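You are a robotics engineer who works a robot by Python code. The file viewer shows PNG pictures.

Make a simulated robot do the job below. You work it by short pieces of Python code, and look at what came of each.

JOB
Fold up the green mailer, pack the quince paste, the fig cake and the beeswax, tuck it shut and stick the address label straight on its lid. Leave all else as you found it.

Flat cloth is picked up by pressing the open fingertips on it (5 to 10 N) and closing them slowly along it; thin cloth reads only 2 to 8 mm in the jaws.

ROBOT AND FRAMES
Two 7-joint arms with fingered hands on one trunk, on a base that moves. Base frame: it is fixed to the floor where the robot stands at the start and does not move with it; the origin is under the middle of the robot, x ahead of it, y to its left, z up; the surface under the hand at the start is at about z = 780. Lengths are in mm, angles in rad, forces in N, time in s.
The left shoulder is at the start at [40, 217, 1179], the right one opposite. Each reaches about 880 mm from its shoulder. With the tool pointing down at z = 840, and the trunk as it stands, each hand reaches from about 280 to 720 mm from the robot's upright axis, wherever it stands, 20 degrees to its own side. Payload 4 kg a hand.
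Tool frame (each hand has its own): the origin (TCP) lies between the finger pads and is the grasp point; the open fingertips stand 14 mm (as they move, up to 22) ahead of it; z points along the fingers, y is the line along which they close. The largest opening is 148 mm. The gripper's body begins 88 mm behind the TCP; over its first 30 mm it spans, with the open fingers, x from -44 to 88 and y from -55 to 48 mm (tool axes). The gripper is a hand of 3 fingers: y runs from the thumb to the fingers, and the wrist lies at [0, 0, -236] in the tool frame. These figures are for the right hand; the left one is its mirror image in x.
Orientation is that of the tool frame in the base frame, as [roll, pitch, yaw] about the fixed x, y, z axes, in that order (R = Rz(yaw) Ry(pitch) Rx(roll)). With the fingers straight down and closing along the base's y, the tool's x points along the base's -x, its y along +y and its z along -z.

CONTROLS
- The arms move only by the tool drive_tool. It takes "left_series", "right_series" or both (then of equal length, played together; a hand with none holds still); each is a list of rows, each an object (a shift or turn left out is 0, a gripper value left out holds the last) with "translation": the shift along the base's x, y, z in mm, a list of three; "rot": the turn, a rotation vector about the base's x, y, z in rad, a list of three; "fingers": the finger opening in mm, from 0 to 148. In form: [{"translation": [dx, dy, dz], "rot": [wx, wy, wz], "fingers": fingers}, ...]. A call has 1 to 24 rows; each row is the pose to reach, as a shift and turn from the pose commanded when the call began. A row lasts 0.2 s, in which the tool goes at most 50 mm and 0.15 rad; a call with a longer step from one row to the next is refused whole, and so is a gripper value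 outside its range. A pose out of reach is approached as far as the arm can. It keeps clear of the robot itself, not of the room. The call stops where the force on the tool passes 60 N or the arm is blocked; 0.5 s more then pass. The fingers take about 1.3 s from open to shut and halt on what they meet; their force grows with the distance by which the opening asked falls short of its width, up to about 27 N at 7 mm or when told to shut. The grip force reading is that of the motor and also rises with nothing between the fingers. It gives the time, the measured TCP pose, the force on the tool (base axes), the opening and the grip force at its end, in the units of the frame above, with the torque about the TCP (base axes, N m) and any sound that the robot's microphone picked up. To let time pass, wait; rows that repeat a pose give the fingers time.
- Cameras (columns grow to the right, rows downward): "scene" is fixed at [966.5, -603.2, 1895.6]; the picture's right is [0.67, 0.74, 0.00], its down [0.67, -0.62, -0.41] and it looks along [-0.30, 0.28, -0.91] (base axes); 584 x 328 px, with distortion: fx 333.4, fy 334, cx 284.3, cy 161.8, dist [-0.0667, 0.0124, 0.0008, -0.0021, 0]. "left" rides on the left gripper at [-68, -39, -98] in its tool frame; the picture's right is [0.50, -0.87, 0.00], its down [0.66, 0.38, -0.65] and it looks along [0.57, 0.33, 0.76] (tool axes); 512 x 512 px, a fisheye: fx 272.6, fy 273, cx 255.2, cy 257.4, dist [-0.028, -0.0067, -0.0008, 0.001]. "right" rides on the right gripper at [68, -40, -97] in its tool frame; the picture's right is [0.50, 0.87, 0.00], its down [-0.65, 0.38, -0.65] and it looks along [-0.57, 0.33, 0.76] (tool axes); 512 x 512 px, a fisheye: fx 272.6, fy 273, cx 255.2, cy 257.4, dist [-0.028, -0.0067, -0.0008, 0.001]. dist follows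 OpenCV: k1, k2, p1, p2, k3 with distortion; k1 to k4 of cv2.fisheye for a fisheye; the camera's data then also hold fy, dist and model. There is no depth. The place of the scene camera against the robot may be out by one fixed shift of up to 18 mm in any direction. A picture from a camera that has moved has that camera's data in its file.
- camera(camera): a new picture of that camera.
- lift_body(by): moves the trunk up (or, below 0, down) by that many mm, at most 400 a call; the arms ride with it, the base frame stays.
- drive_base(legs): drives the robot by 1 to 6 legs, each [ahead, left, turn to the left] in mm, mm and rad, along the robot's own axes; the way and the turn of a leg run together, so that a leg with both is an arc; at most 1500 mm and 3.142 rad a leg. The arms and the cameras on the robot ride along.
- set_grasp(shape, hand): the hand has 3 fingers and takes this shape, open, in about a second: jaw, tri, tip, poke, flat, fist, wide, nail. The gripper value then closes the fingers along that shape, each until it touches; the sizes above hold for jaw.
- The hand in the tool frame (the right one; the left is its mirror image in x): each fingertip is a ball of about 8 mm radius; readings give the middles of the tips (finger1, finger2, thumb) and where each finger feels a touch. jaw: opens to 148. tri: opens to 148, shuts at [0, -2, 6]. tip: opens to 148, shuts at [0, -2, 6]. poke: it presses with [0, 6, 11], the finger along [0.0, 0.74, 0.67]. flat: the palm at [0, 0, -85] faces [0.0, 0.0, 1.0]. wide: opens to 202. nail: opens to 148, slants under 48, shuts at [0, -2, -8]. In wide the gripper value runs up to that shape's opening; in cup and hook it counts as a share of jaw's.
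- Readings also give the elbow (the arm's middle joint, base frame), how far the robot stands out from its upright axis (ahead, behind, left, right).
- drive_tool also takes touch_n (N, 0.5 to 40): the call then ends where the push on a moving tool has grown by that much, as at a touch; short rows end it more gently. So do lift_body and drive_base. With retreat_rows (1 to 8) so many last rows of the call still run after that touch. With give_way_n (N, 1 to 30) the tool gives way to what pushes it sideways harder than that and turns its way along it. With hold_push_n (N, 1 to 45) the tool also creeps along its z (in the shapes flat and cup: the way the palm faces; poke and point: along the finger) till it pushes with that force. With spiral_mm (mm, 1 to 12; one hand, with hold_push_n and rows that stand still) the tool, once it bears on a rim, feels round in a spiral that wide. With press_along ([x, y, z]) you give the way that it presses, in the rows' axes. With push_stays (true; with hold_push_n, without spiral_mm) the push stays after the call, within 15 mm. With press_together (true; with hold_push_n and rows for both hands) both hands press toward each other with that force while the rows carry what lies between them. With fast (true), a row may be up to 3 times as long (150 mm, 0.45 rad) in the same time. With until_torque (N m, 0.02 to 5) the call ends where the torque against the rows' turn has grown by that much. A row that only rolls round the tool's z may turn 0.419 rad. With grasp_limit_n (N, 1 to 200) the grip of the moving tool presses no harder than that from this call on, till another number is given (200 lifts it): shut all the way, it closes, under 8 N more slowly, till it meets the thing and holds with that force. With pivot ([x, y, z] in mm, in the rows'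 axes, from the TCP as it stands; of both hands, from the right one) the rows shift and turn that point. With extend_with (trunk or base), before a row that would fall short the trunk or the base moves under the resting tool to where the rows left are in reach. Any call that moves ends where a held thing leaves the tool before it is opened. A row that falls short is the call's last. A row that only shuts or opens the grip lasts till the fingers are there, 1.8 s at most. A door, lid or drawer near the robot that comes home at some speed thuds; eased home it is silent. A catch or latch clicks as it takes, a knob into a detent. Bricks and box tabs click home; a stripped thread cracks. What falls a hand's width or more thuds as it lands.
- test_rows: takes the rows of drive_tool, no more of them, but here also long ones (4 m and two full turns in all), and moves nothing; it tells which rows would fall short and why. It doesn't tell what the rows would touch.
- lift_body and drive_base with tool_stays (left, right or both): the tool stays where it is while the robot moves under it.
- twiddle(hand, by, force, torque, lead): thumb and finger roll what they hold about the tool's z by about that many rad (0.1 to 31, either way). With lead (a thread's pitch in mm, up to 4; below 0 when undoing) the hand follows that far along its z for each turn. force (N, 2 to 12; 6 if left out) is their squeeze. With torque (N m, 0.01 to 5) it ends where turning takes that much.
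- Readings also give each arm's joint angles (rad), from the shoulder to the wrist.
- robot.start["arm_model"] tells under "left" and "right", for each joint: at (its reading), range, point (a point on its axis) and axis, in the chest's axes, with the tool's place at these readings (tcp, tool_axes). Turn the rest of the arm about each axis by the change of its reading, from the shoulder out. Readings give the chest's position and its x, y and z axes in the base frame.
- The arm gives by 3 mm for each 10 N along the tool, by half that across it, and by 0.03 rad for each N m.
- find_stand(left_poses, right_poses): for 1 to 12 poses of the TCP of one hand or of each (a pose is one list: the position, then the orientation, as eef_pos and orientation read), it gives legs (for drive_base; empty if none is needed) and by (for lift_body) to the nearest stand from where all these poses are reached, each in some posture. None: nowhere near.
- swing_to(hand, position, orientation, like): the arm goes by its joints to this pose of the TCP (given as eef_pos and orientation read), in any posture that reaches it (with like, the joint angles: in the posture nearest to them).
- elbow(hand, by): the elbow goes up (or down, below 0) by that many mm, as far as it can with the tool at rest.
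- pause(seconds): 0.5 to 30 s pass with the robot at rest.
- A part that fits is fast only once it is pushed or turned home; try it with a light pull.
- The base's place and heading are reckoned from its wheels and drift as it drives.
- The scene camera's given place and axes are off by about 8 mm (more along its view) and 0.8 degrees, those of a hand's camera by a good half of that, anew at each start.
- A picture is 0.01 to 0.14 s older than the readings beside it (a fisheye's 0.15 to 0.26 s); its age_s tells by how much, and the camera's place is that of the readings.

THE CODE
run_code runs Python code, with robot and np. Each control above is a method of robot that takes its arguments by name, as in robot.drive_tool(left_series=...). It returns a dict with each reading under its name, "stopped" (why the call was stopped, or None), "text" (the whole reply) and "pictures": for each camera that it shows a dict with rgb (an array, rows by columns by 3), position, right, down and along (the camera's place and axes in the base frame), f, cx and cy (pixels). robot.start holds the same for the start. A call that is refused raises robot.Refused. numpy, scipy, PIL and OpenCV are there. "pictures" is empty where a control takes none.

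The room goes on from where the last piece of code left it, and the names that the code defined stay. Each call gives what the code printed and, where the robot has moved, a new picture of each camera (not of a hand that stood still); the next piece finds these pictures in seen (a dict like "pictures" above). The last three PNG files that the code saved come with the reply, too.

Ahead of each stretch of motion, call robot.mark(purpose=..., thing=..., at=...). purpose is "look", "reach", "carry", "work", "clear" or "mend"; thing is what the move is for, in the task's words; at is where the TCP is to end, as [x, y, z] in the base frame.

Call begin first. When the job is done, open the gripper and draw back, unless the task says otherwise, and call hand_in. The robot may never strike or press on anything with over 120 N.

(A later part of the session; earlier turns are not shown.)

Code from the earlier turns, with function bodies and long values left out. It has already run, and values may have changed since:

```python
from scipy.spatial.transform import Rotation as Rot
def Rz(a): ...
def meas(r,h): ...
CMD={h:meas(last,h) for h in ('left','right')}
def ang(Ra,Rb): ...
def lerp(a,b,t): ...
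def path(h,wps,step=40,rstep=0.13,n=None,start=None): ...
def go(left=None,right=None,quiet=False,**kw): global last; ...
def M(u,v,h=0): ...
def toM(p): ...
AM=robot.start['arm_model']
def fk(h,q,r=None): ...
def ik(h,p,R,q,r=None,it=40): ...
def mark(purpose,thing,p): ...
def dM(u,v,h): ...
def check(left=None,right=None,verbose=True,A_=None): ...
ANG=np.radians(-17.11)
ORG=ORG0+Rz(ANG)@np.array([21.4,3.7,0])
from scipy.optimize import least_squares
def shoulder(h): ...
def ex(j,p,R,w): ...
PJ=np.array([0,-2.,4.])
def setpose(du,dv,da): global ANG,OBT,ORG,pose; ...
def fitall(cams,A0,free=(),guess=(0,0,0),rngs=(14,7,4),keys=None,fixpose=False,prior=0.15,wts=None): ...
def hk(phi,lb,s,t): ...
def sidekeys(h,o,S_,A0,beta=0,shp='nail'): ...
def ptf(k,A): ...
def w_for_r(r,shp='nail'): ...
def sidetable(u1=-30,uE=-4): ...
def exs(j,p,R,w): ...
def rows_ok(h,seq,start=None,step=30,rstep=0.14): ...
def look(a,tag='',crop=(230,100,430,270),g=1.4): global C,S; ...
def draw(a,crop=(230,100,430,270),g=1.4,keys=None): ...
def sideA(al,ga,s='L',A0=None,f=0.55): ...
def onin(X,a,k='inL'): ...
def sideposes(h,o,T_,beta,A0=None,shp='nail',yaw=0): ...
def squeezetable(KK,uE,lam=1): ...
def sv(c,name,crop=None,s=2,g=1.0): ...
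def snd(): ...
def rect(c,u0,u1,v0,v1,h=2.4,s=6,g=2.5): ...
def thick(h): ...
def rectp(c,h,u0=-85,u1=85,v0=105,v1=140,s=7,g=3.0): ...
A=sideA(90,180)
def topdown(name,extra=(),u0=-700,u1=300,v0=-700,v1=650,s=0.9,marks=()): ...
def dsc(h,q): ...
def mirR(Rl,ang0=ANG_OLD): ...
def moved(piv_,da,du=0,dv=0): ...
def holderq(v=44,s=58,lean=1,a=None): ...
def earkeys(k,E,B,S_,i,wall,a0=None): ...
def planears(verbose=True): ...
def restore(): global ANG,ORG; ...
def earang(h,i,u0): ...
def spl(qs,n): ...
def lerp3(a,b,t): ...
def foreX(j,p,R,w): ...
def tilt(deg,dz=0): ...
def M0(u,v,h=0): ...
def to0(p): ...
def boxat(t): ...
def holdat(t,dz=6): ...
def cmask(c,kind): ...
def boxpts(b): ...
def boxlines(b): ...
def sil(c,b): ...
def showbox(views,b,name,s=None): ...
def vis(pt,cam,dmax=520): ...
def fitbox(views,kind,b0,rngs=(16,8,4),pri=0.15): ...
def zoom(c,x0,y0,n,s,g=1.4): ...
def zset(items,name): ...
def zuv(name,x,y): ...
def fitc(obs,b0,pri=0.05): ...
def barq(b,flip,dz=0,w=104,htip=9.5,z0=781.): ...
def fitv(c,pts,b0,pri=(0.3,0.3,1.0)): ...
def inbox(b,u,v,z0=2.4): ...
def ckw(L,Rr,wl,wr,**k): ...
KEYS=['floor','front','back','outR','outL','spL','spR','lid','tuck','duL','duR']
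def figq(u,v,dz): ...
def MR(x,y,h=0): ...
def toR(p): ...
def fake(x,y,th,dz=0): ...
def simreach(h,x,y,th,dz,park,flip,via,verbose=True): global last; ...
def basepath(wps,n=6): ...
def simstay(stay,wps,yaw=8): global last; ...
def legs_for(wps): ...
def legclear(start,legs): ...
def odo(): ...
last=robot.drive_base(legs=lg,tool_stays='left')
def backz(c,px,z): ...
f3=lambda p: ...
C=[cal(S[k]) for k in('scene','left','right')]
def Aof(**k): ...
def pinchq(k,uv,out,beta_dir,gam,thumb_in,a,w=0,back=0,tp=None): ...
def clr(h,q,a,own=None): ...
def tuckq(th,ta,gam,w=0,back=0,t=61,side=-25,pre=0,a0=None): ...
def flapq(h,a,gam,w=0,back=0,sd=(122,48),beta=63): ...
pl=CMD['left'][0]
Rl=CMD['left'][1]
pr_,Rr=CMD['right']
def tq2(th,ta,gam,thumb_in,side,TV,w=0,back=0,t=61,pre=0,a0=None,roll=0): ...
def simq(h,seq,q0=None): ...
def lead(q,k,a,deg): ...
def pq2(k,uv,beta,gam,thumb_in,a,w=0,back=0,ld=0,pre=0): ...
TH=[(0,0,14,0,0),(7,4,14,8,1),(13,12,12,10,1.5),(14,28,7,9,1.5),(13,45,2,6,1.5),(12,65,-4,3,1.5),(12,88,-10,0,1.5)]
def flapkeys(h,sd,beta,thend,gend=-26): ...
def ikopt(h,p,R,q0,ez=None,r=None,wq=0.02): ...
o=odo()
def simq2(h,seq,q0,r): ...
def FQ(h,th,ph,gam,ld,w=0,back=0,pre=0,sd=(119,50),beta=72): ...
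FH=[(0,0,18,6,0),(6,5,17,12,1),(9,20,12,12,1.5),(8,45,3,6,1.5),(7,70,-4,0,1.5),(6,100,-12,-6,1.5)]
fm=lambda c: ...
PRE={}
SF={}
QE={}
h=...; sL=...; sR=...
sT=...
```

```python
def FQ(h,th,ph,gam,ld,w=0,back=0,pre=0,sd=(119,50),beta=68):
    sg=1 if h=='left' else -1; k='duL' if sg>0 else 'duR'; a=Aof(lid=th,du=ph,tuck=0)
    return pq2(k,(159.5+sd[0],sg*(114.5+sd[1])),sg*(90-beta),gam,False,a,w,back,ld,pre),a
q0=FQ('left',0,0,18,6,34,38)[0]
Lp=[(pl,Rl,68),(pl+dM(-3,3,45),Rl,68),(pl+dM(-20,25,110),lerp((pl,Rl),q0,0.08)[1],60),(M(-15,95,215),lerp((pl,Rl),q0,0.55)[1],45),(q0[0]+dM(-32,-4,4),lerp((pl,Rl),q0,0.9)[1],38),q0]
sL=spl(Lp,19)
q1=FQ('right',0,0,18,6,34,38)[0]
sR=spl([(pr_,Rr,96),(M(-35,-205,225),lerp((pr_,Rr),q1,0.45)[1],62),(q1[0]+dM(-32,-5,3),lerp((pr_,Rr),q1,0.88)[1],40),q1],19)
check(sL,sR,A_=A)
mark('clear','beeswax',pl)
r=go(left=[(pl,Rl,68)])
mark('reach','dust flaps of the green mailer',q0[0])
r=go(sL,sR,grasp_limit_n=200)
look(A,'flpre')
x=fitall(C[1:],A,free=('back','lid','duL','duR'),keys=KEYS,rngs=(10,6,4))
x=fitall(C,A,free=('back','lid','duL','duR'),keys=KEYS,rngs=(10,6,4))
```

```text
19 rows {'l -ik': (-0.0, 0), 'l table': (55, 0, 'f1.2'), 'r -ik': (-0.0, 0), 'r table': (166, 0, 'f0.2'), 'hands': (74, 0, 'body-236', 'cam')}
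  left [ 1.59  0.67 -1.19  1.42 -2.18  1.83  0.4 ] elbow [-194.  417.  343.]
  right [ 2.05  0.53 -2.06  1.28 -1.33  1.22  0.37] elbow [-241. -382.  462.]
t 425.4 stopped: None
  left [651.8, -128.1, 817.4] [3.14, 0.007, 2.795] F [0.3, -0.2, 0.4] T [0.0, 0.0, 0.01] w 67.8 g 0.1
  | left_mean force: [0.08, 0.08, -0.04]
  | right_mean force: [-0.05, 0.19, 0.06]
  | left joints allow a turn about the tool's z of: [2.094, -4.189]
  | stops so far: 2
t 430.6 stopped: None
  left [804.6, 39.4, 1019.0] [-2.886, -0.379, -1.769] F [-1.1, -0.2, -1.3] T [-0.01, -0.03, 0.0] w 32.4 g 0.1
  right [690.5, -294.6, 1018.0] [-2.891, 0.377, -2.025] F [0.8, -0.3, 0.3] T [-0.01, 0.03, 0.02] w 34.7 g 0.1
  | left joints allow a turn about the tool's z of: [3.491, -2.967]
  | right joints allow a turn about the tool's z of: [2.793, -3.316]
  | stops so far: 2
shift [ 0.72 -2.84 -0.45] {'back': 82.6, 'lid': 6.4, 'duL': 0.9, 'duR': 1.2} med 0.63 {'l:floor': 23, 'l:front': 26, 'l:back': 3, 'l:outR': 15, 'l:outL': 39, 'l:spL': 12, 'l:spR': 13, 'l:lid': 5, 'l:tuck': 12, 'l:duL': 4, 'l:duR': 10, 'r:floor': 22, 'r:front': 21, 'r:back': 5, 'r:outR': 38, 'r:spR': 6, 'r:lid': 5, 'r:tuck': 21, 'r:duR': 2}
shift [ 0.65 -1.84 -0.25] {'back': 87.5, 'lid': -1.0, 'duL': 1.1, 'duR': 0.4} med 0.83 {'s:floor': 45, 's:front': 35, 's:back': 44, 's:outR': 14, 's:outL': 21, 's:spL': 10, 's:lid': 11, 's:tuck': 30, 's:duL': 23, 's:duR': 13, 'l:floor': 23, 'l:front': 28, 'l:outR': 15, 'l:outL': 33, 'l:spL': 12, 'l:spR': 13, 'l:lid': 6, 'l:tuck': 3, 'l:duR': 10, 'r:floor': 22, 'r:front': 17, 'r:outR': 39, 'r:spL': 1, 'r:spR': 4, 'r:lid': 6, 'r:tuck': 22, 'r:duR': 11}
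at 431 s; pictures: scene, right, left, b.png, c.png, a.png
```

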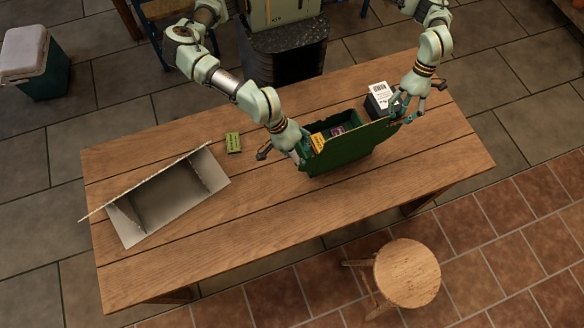

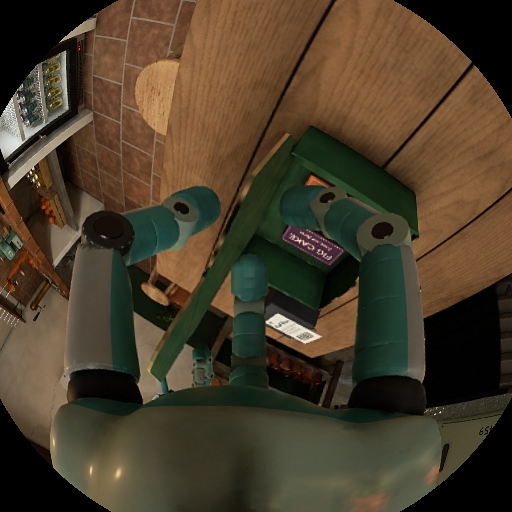

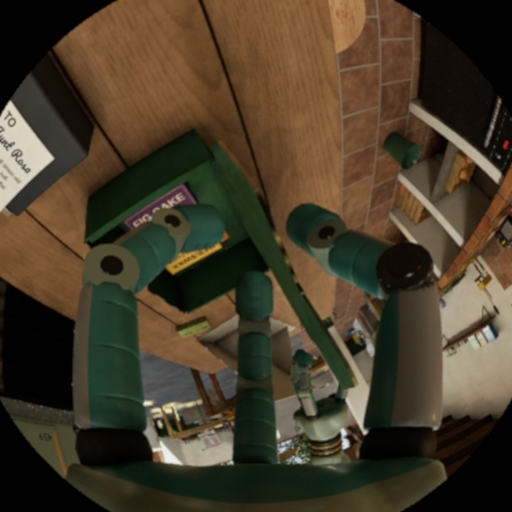

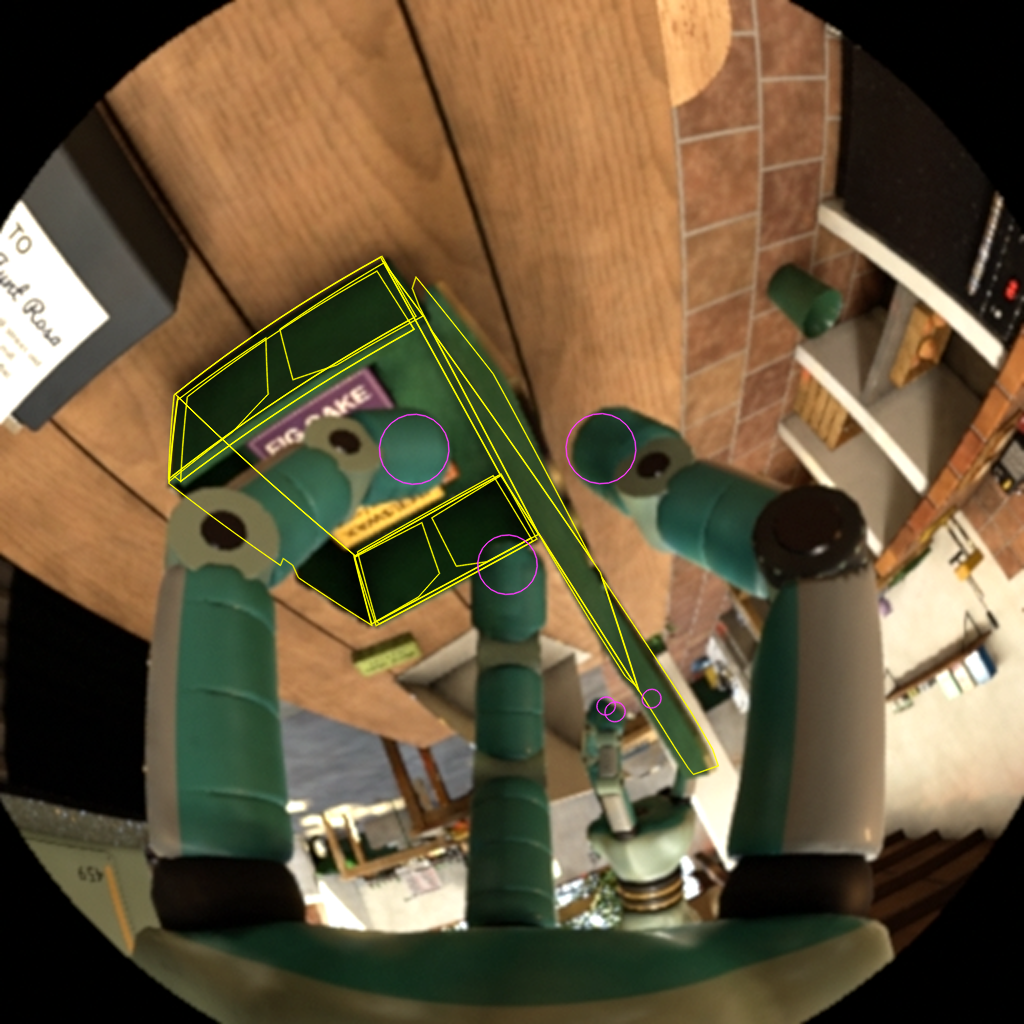

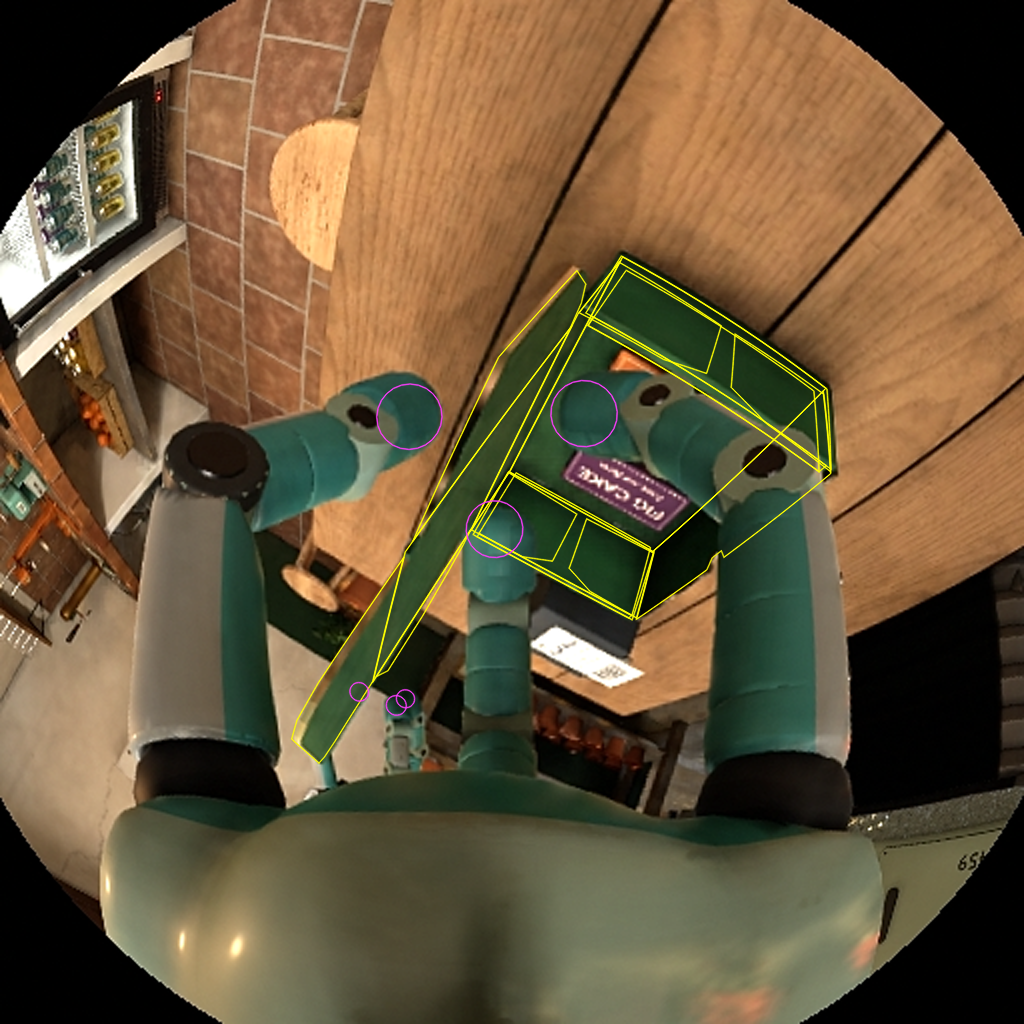

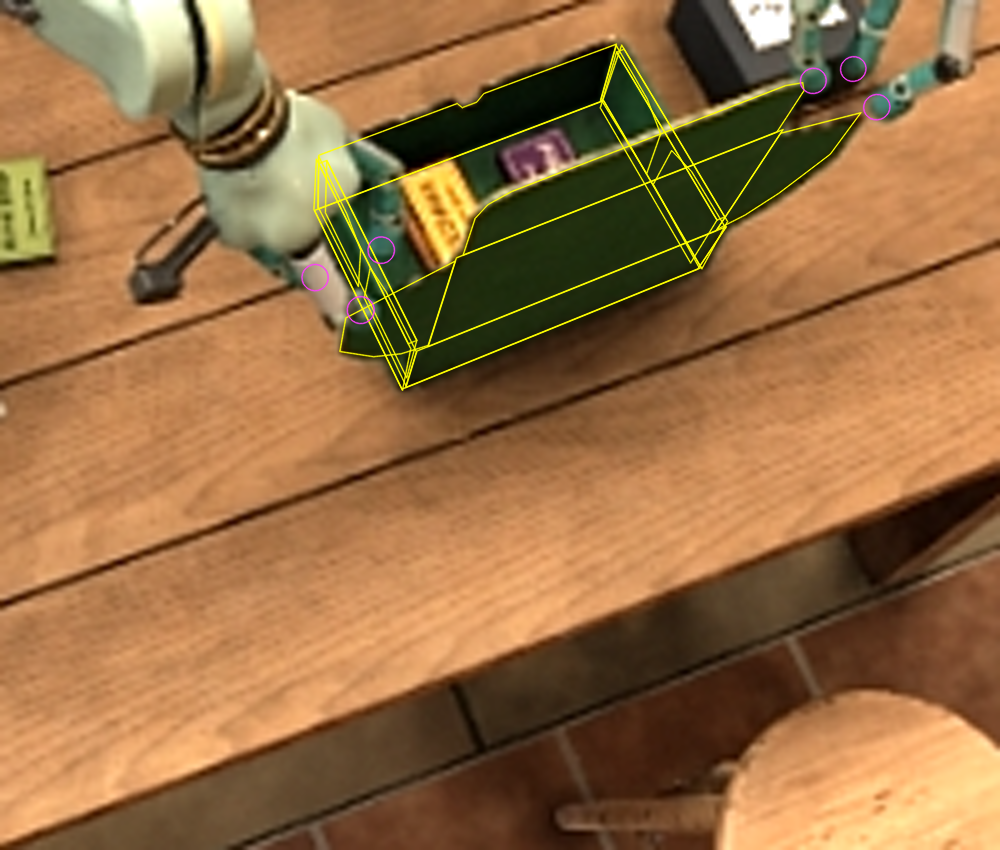

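```python
setpose(0.7,-2.5,-0.4); A['back']=86.3; A['lid']=0.3
sq={h:[FQ(h,0.3,0.5,18,6,w,b)[0] for w,b in((34,24),(32,11),(28,2),(14,0),(0,0),(0,0),(0,0))] for h in('left','right')}
mark('reach','dust flaps of the green mailer',sq['left'][-1][0])
r=go(sq['left'],sq['right'],grasp_limit_n=20)
for h in('left','right'): print(h,np.round(last[h+'_joint angles'],2))
look(A,'flpin')
```

```text
t 433.6 stopped: None
  left [813.5, 23.6, 983.8] [-2.888, -0.379, -1.769] F [-1.3, 0.3, -0.2] T [0.05, 0.12, 0.01] w 14.8 g 20.1
  right [703.2, -289.5, 982.3] [-2.898, 0.375, -2.044] F [-0.3, -0.2, 0.3] T [0.06, 0.12, 0.06] w 6.1 g 20.0
  | left_mean force: [-0.23, 0.08, 0.15]
  | left_touch: [-, -, [-0.7, -5.8, 2.3]]
  | right_mean force: [-0.28, 0.08, 0.25]
  | right_touch: [-, -, [0.8, -7.3, 2.6]]
  | left joints allow a turn about the tool's z of: [3.491, -2.967]
  | right joints allow a turn about the tool's z of: [2.793, -3.316]
  | stops so far: 2
left [ 1.55  0.64 -1.2   1.42 -2.18  1.76  0.45]
right [ 1.99  0.52 -2.06  1.3  -1.35  1.16  0.43]
at 434 s; pictures: scene, right, left, b.png, c.png, a.png
```

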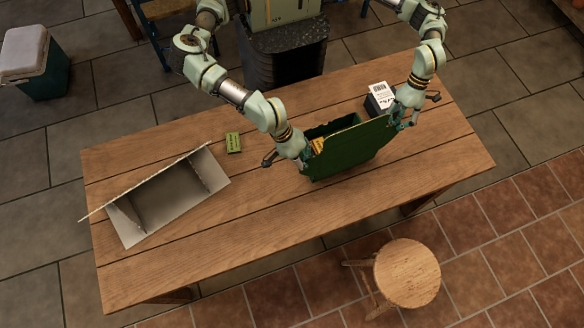

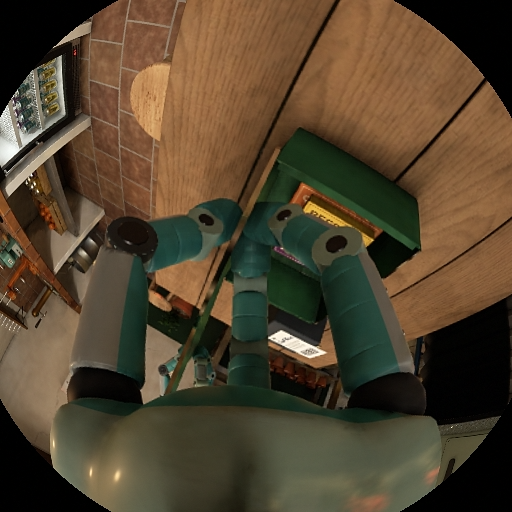

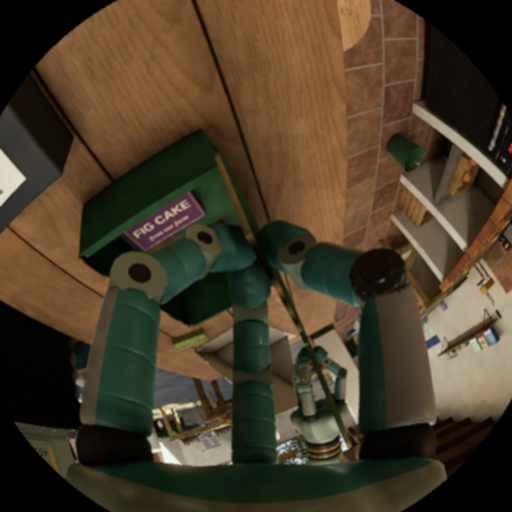

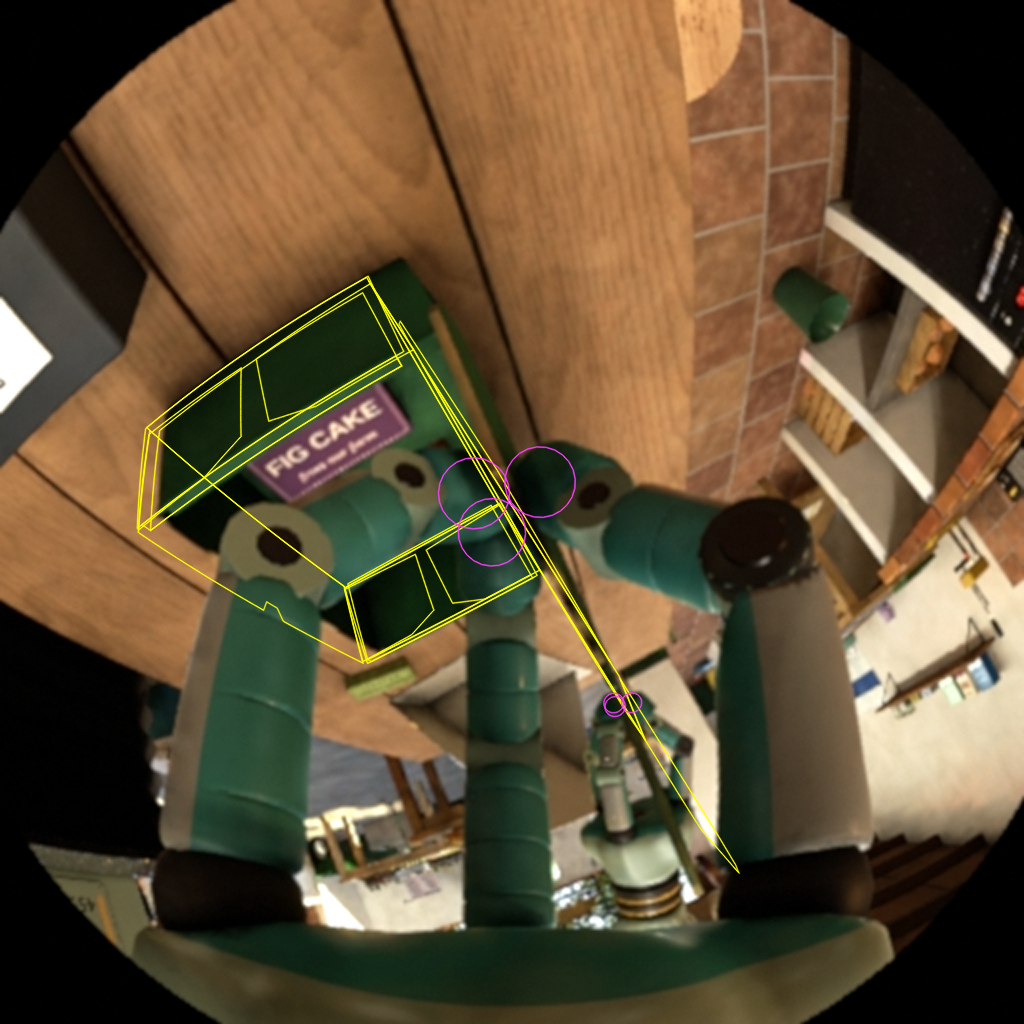

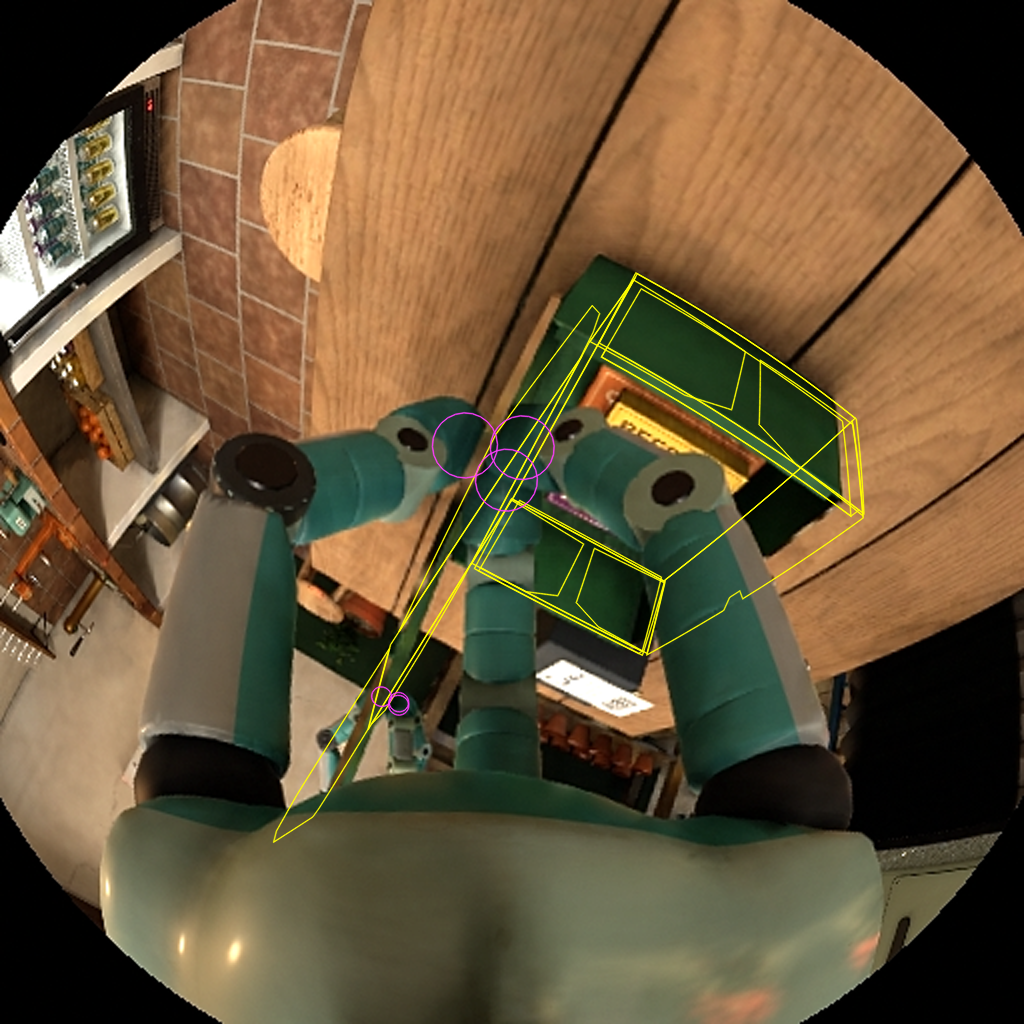

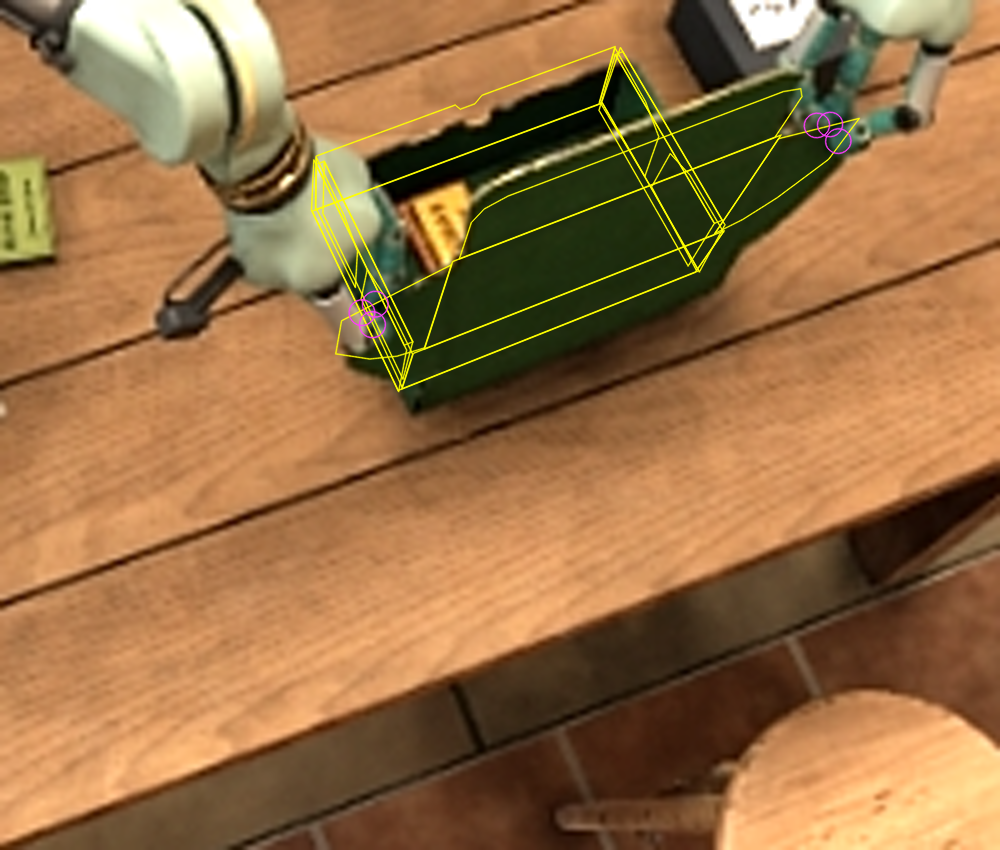

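```python
a=Aof(lid=12,du=3)
x=fitall(C,a,free=('lid','duL','duR'),keys=KEYS,guess=(27,0,0),rngs=(16,10,6,4),prior=0.03)
x2=fitall(C[1:],a,free=('lid','duL','duR','back'),keys=KEYS,guess=x[:3],rngs=(8,6,4),prior=0.05)
print(last['left_fingertips'],last['right_fingertips'])
setpose(*x2[:3]); A.update(lid=x2[3],duL=x2[4],duR=x2[5],back=x2[6]); draw(A,(260,70,460,240))
for h,k in(('left','duL'),('right','duR')):
    R,t=ptf(k,A); p=toM(CMD[h][0]+CMD[h][1]@PJ); print(h,((p-t)@R).round(1), [((toM(np.array(last[h+'_eef_pos'])+meas(last,h)[1]@np.array(tp))-t)@R).round(1).tolist() for tp in last[h+'_fingertips']])
```

```text
shift [20.04  0.5   0.6 ] {'lid': 7.4, 'duL': 5.8, 'duR': 6.4} med 0.81 {'s:floor': 42, 's:front': 28, 's:back': 44, 's:outR': 10, 's:outL': 17, 's:spL': 5, 's:lid': 8, 's:tuck': 18, 's:duL': 16, 's:duR': 9, 'l:floor': 29, 'l:front': 27, 'l:outR': 12, 'l:outL': 38, 'l:spL': 11, 'l:spR': 10, 'l:duL': 1, 'r:floor': 22, 'r:front': 10, 'r:back': 4, 'r:outR': 42, 'r:outL': 2, 'r:spL': 1, 'r:spR': 14, 'r:lid': 4, 'r:duL': 5, 'r:duR': 6}
shift [20.67  0.24 -0.27] {'lid': -19.4, 'duL': 29.4, 'duR': 3.0, 'back': 84.9} med 0.83 {'l:floor': 29, 'l:front': 24, 'l:back': 7, 'l:outR': 13, 'l:outL': 41, 'l:spL': 11, 'l:spR': 10, 'l:lid': 2, 'r:floor': 22, 'r:front': 10, 'r:back': 25, 'r:outR': 38, 'r:outL': 2, 'r:spL': 2, 'r:spR': 14, 'r:lid': 5, 'r:duL': 11}
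[[-6.3, 3.6, 1.0], [5.4, 6.0, 0.3], [0.0, -10.0, 3.2]] [[5.1, 1.6, 6.5], [-4.8, 2.8, 5.1], [-0.1, -11.7, 4.1]]
left [260.7 189.9  33. ] [[257.1, 198.2, 35.6], [260.7, 189.8, 43.4], [266.3, 189.5, 27.2]]
right [ 261.4 -167.7   61.8] [[253.8, -171.8, 63.4], [257.8, -163.0, 66.1], [265.4, -170.2, 55.0]]
at 434 s; pictures: b.png, c.png, a.png
```

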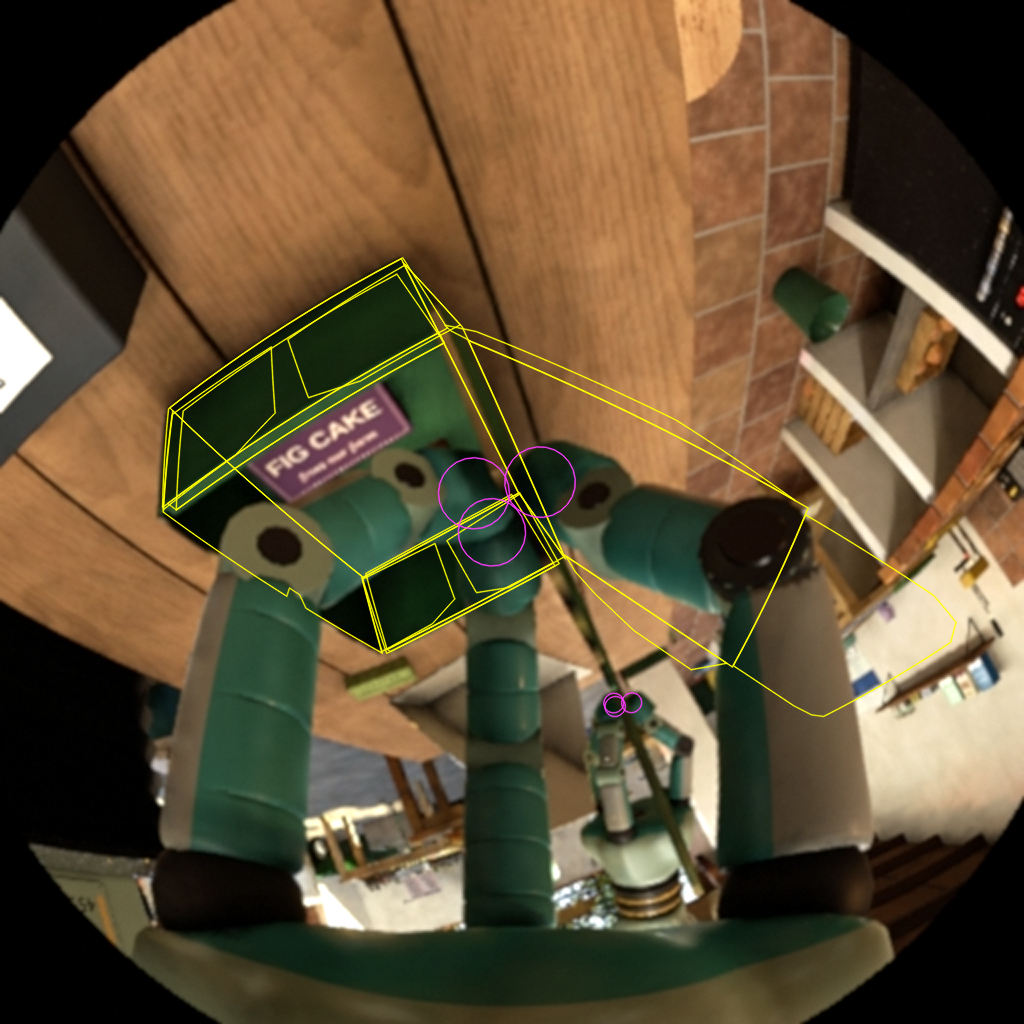

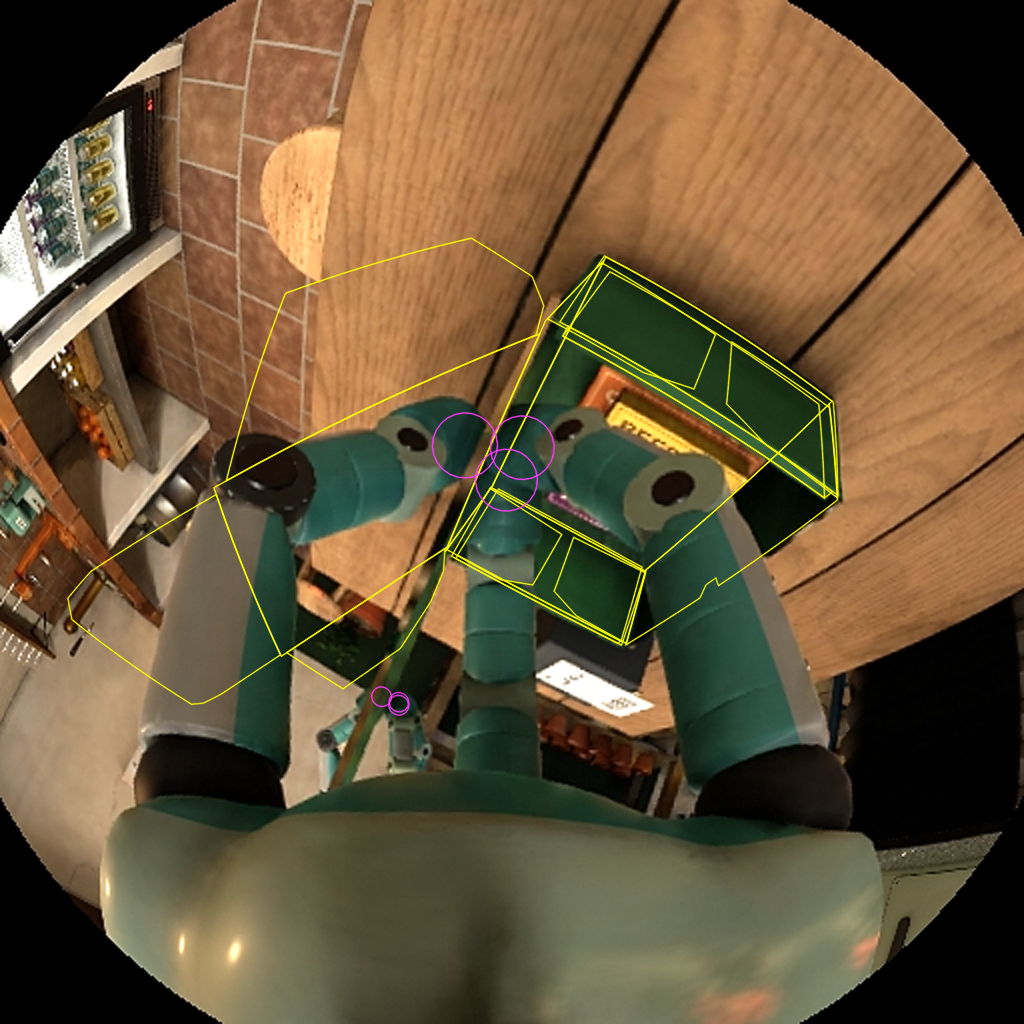

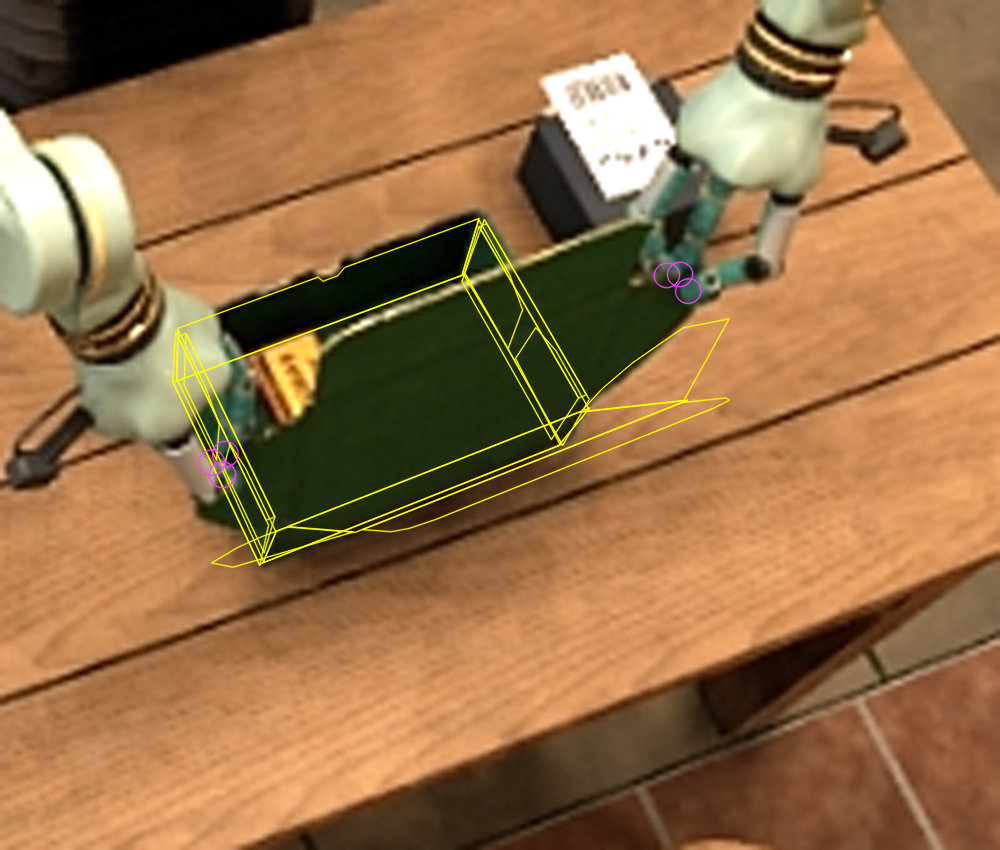

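```python
A.update(lid=8,duL=6,duR=6,back=85.5)
x=fitall(C,A,free=('lid','duL','duR','back'),keys=KEYS,rngs=(6,4),prior=0.5)
A.update(lid=x[3],duL=x[4],duR=x[5],back=x[6]); setpose(x[0]/2,x[1]/2,x[2]/2); draw(A,(260,70,460,240))
def onflap(h,k,a):
    R,t=ptf(k,a); p,Rm=meas(last,h); T=np.array([(toM(p+Rm@np.array(tp))-t)@R for tp in last[h+'_fingertips']]); c=(T[0]+T[1])/4+T[2]/2
    return c,T
for h,k in(('left','duL'),('right','duR')):
    R,t=ptf(k,A); p=toM(CMD[h][0]+CMD[h][1]@PJ); c,T=onflap(h,k,A); print(h,((p-t)@R).round(1),c.round(1),T.round(1).tolist())
```

```text
shift [-0.58  0.31  0.56] {'lid': 8.7, 'duL': 7.4, 'duR': 7.1, 'back': 85.3} med 0.94 {'s:floor': 44, 's:front': 27, 's:back': 40, 's:outR': 10, 's:outL': 16, 's:spL': 5, 's:lid': 10, 's:tuck': 13, 's:duL': 17, 's:duR': 10, 'l:floor': 28, 'l:front': 25, 'l:back': 5, 'l:outR': 12, 'l:outL': 39, 'l:spL': 11, 'l:spR': 10, 'r:floor': 22, 'r:front': 10, 'r:back': 24, 'r:outR': 39, 'r:outL': 2, 'r:spL': 2, 'r:spR': 14, 'r:duL': 4, 'r:duR': 6}
left [279.2 164.6   1.6] [281.4 166.    1.6] [[279.1, 171.3, 8.1], [283.5, 160.4, 10.2], [281.6, 166.0, -5.9]]
right [ 279.2 -165.4    1.9] [ 277.6 -166.4    0.4] [[273.4, -170.0, 6.6], [278.0, -161.1, 7.6], [279.6, -167.3, -6.3]]
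at 434 s; pictures: b.png, c.png, a.png
```

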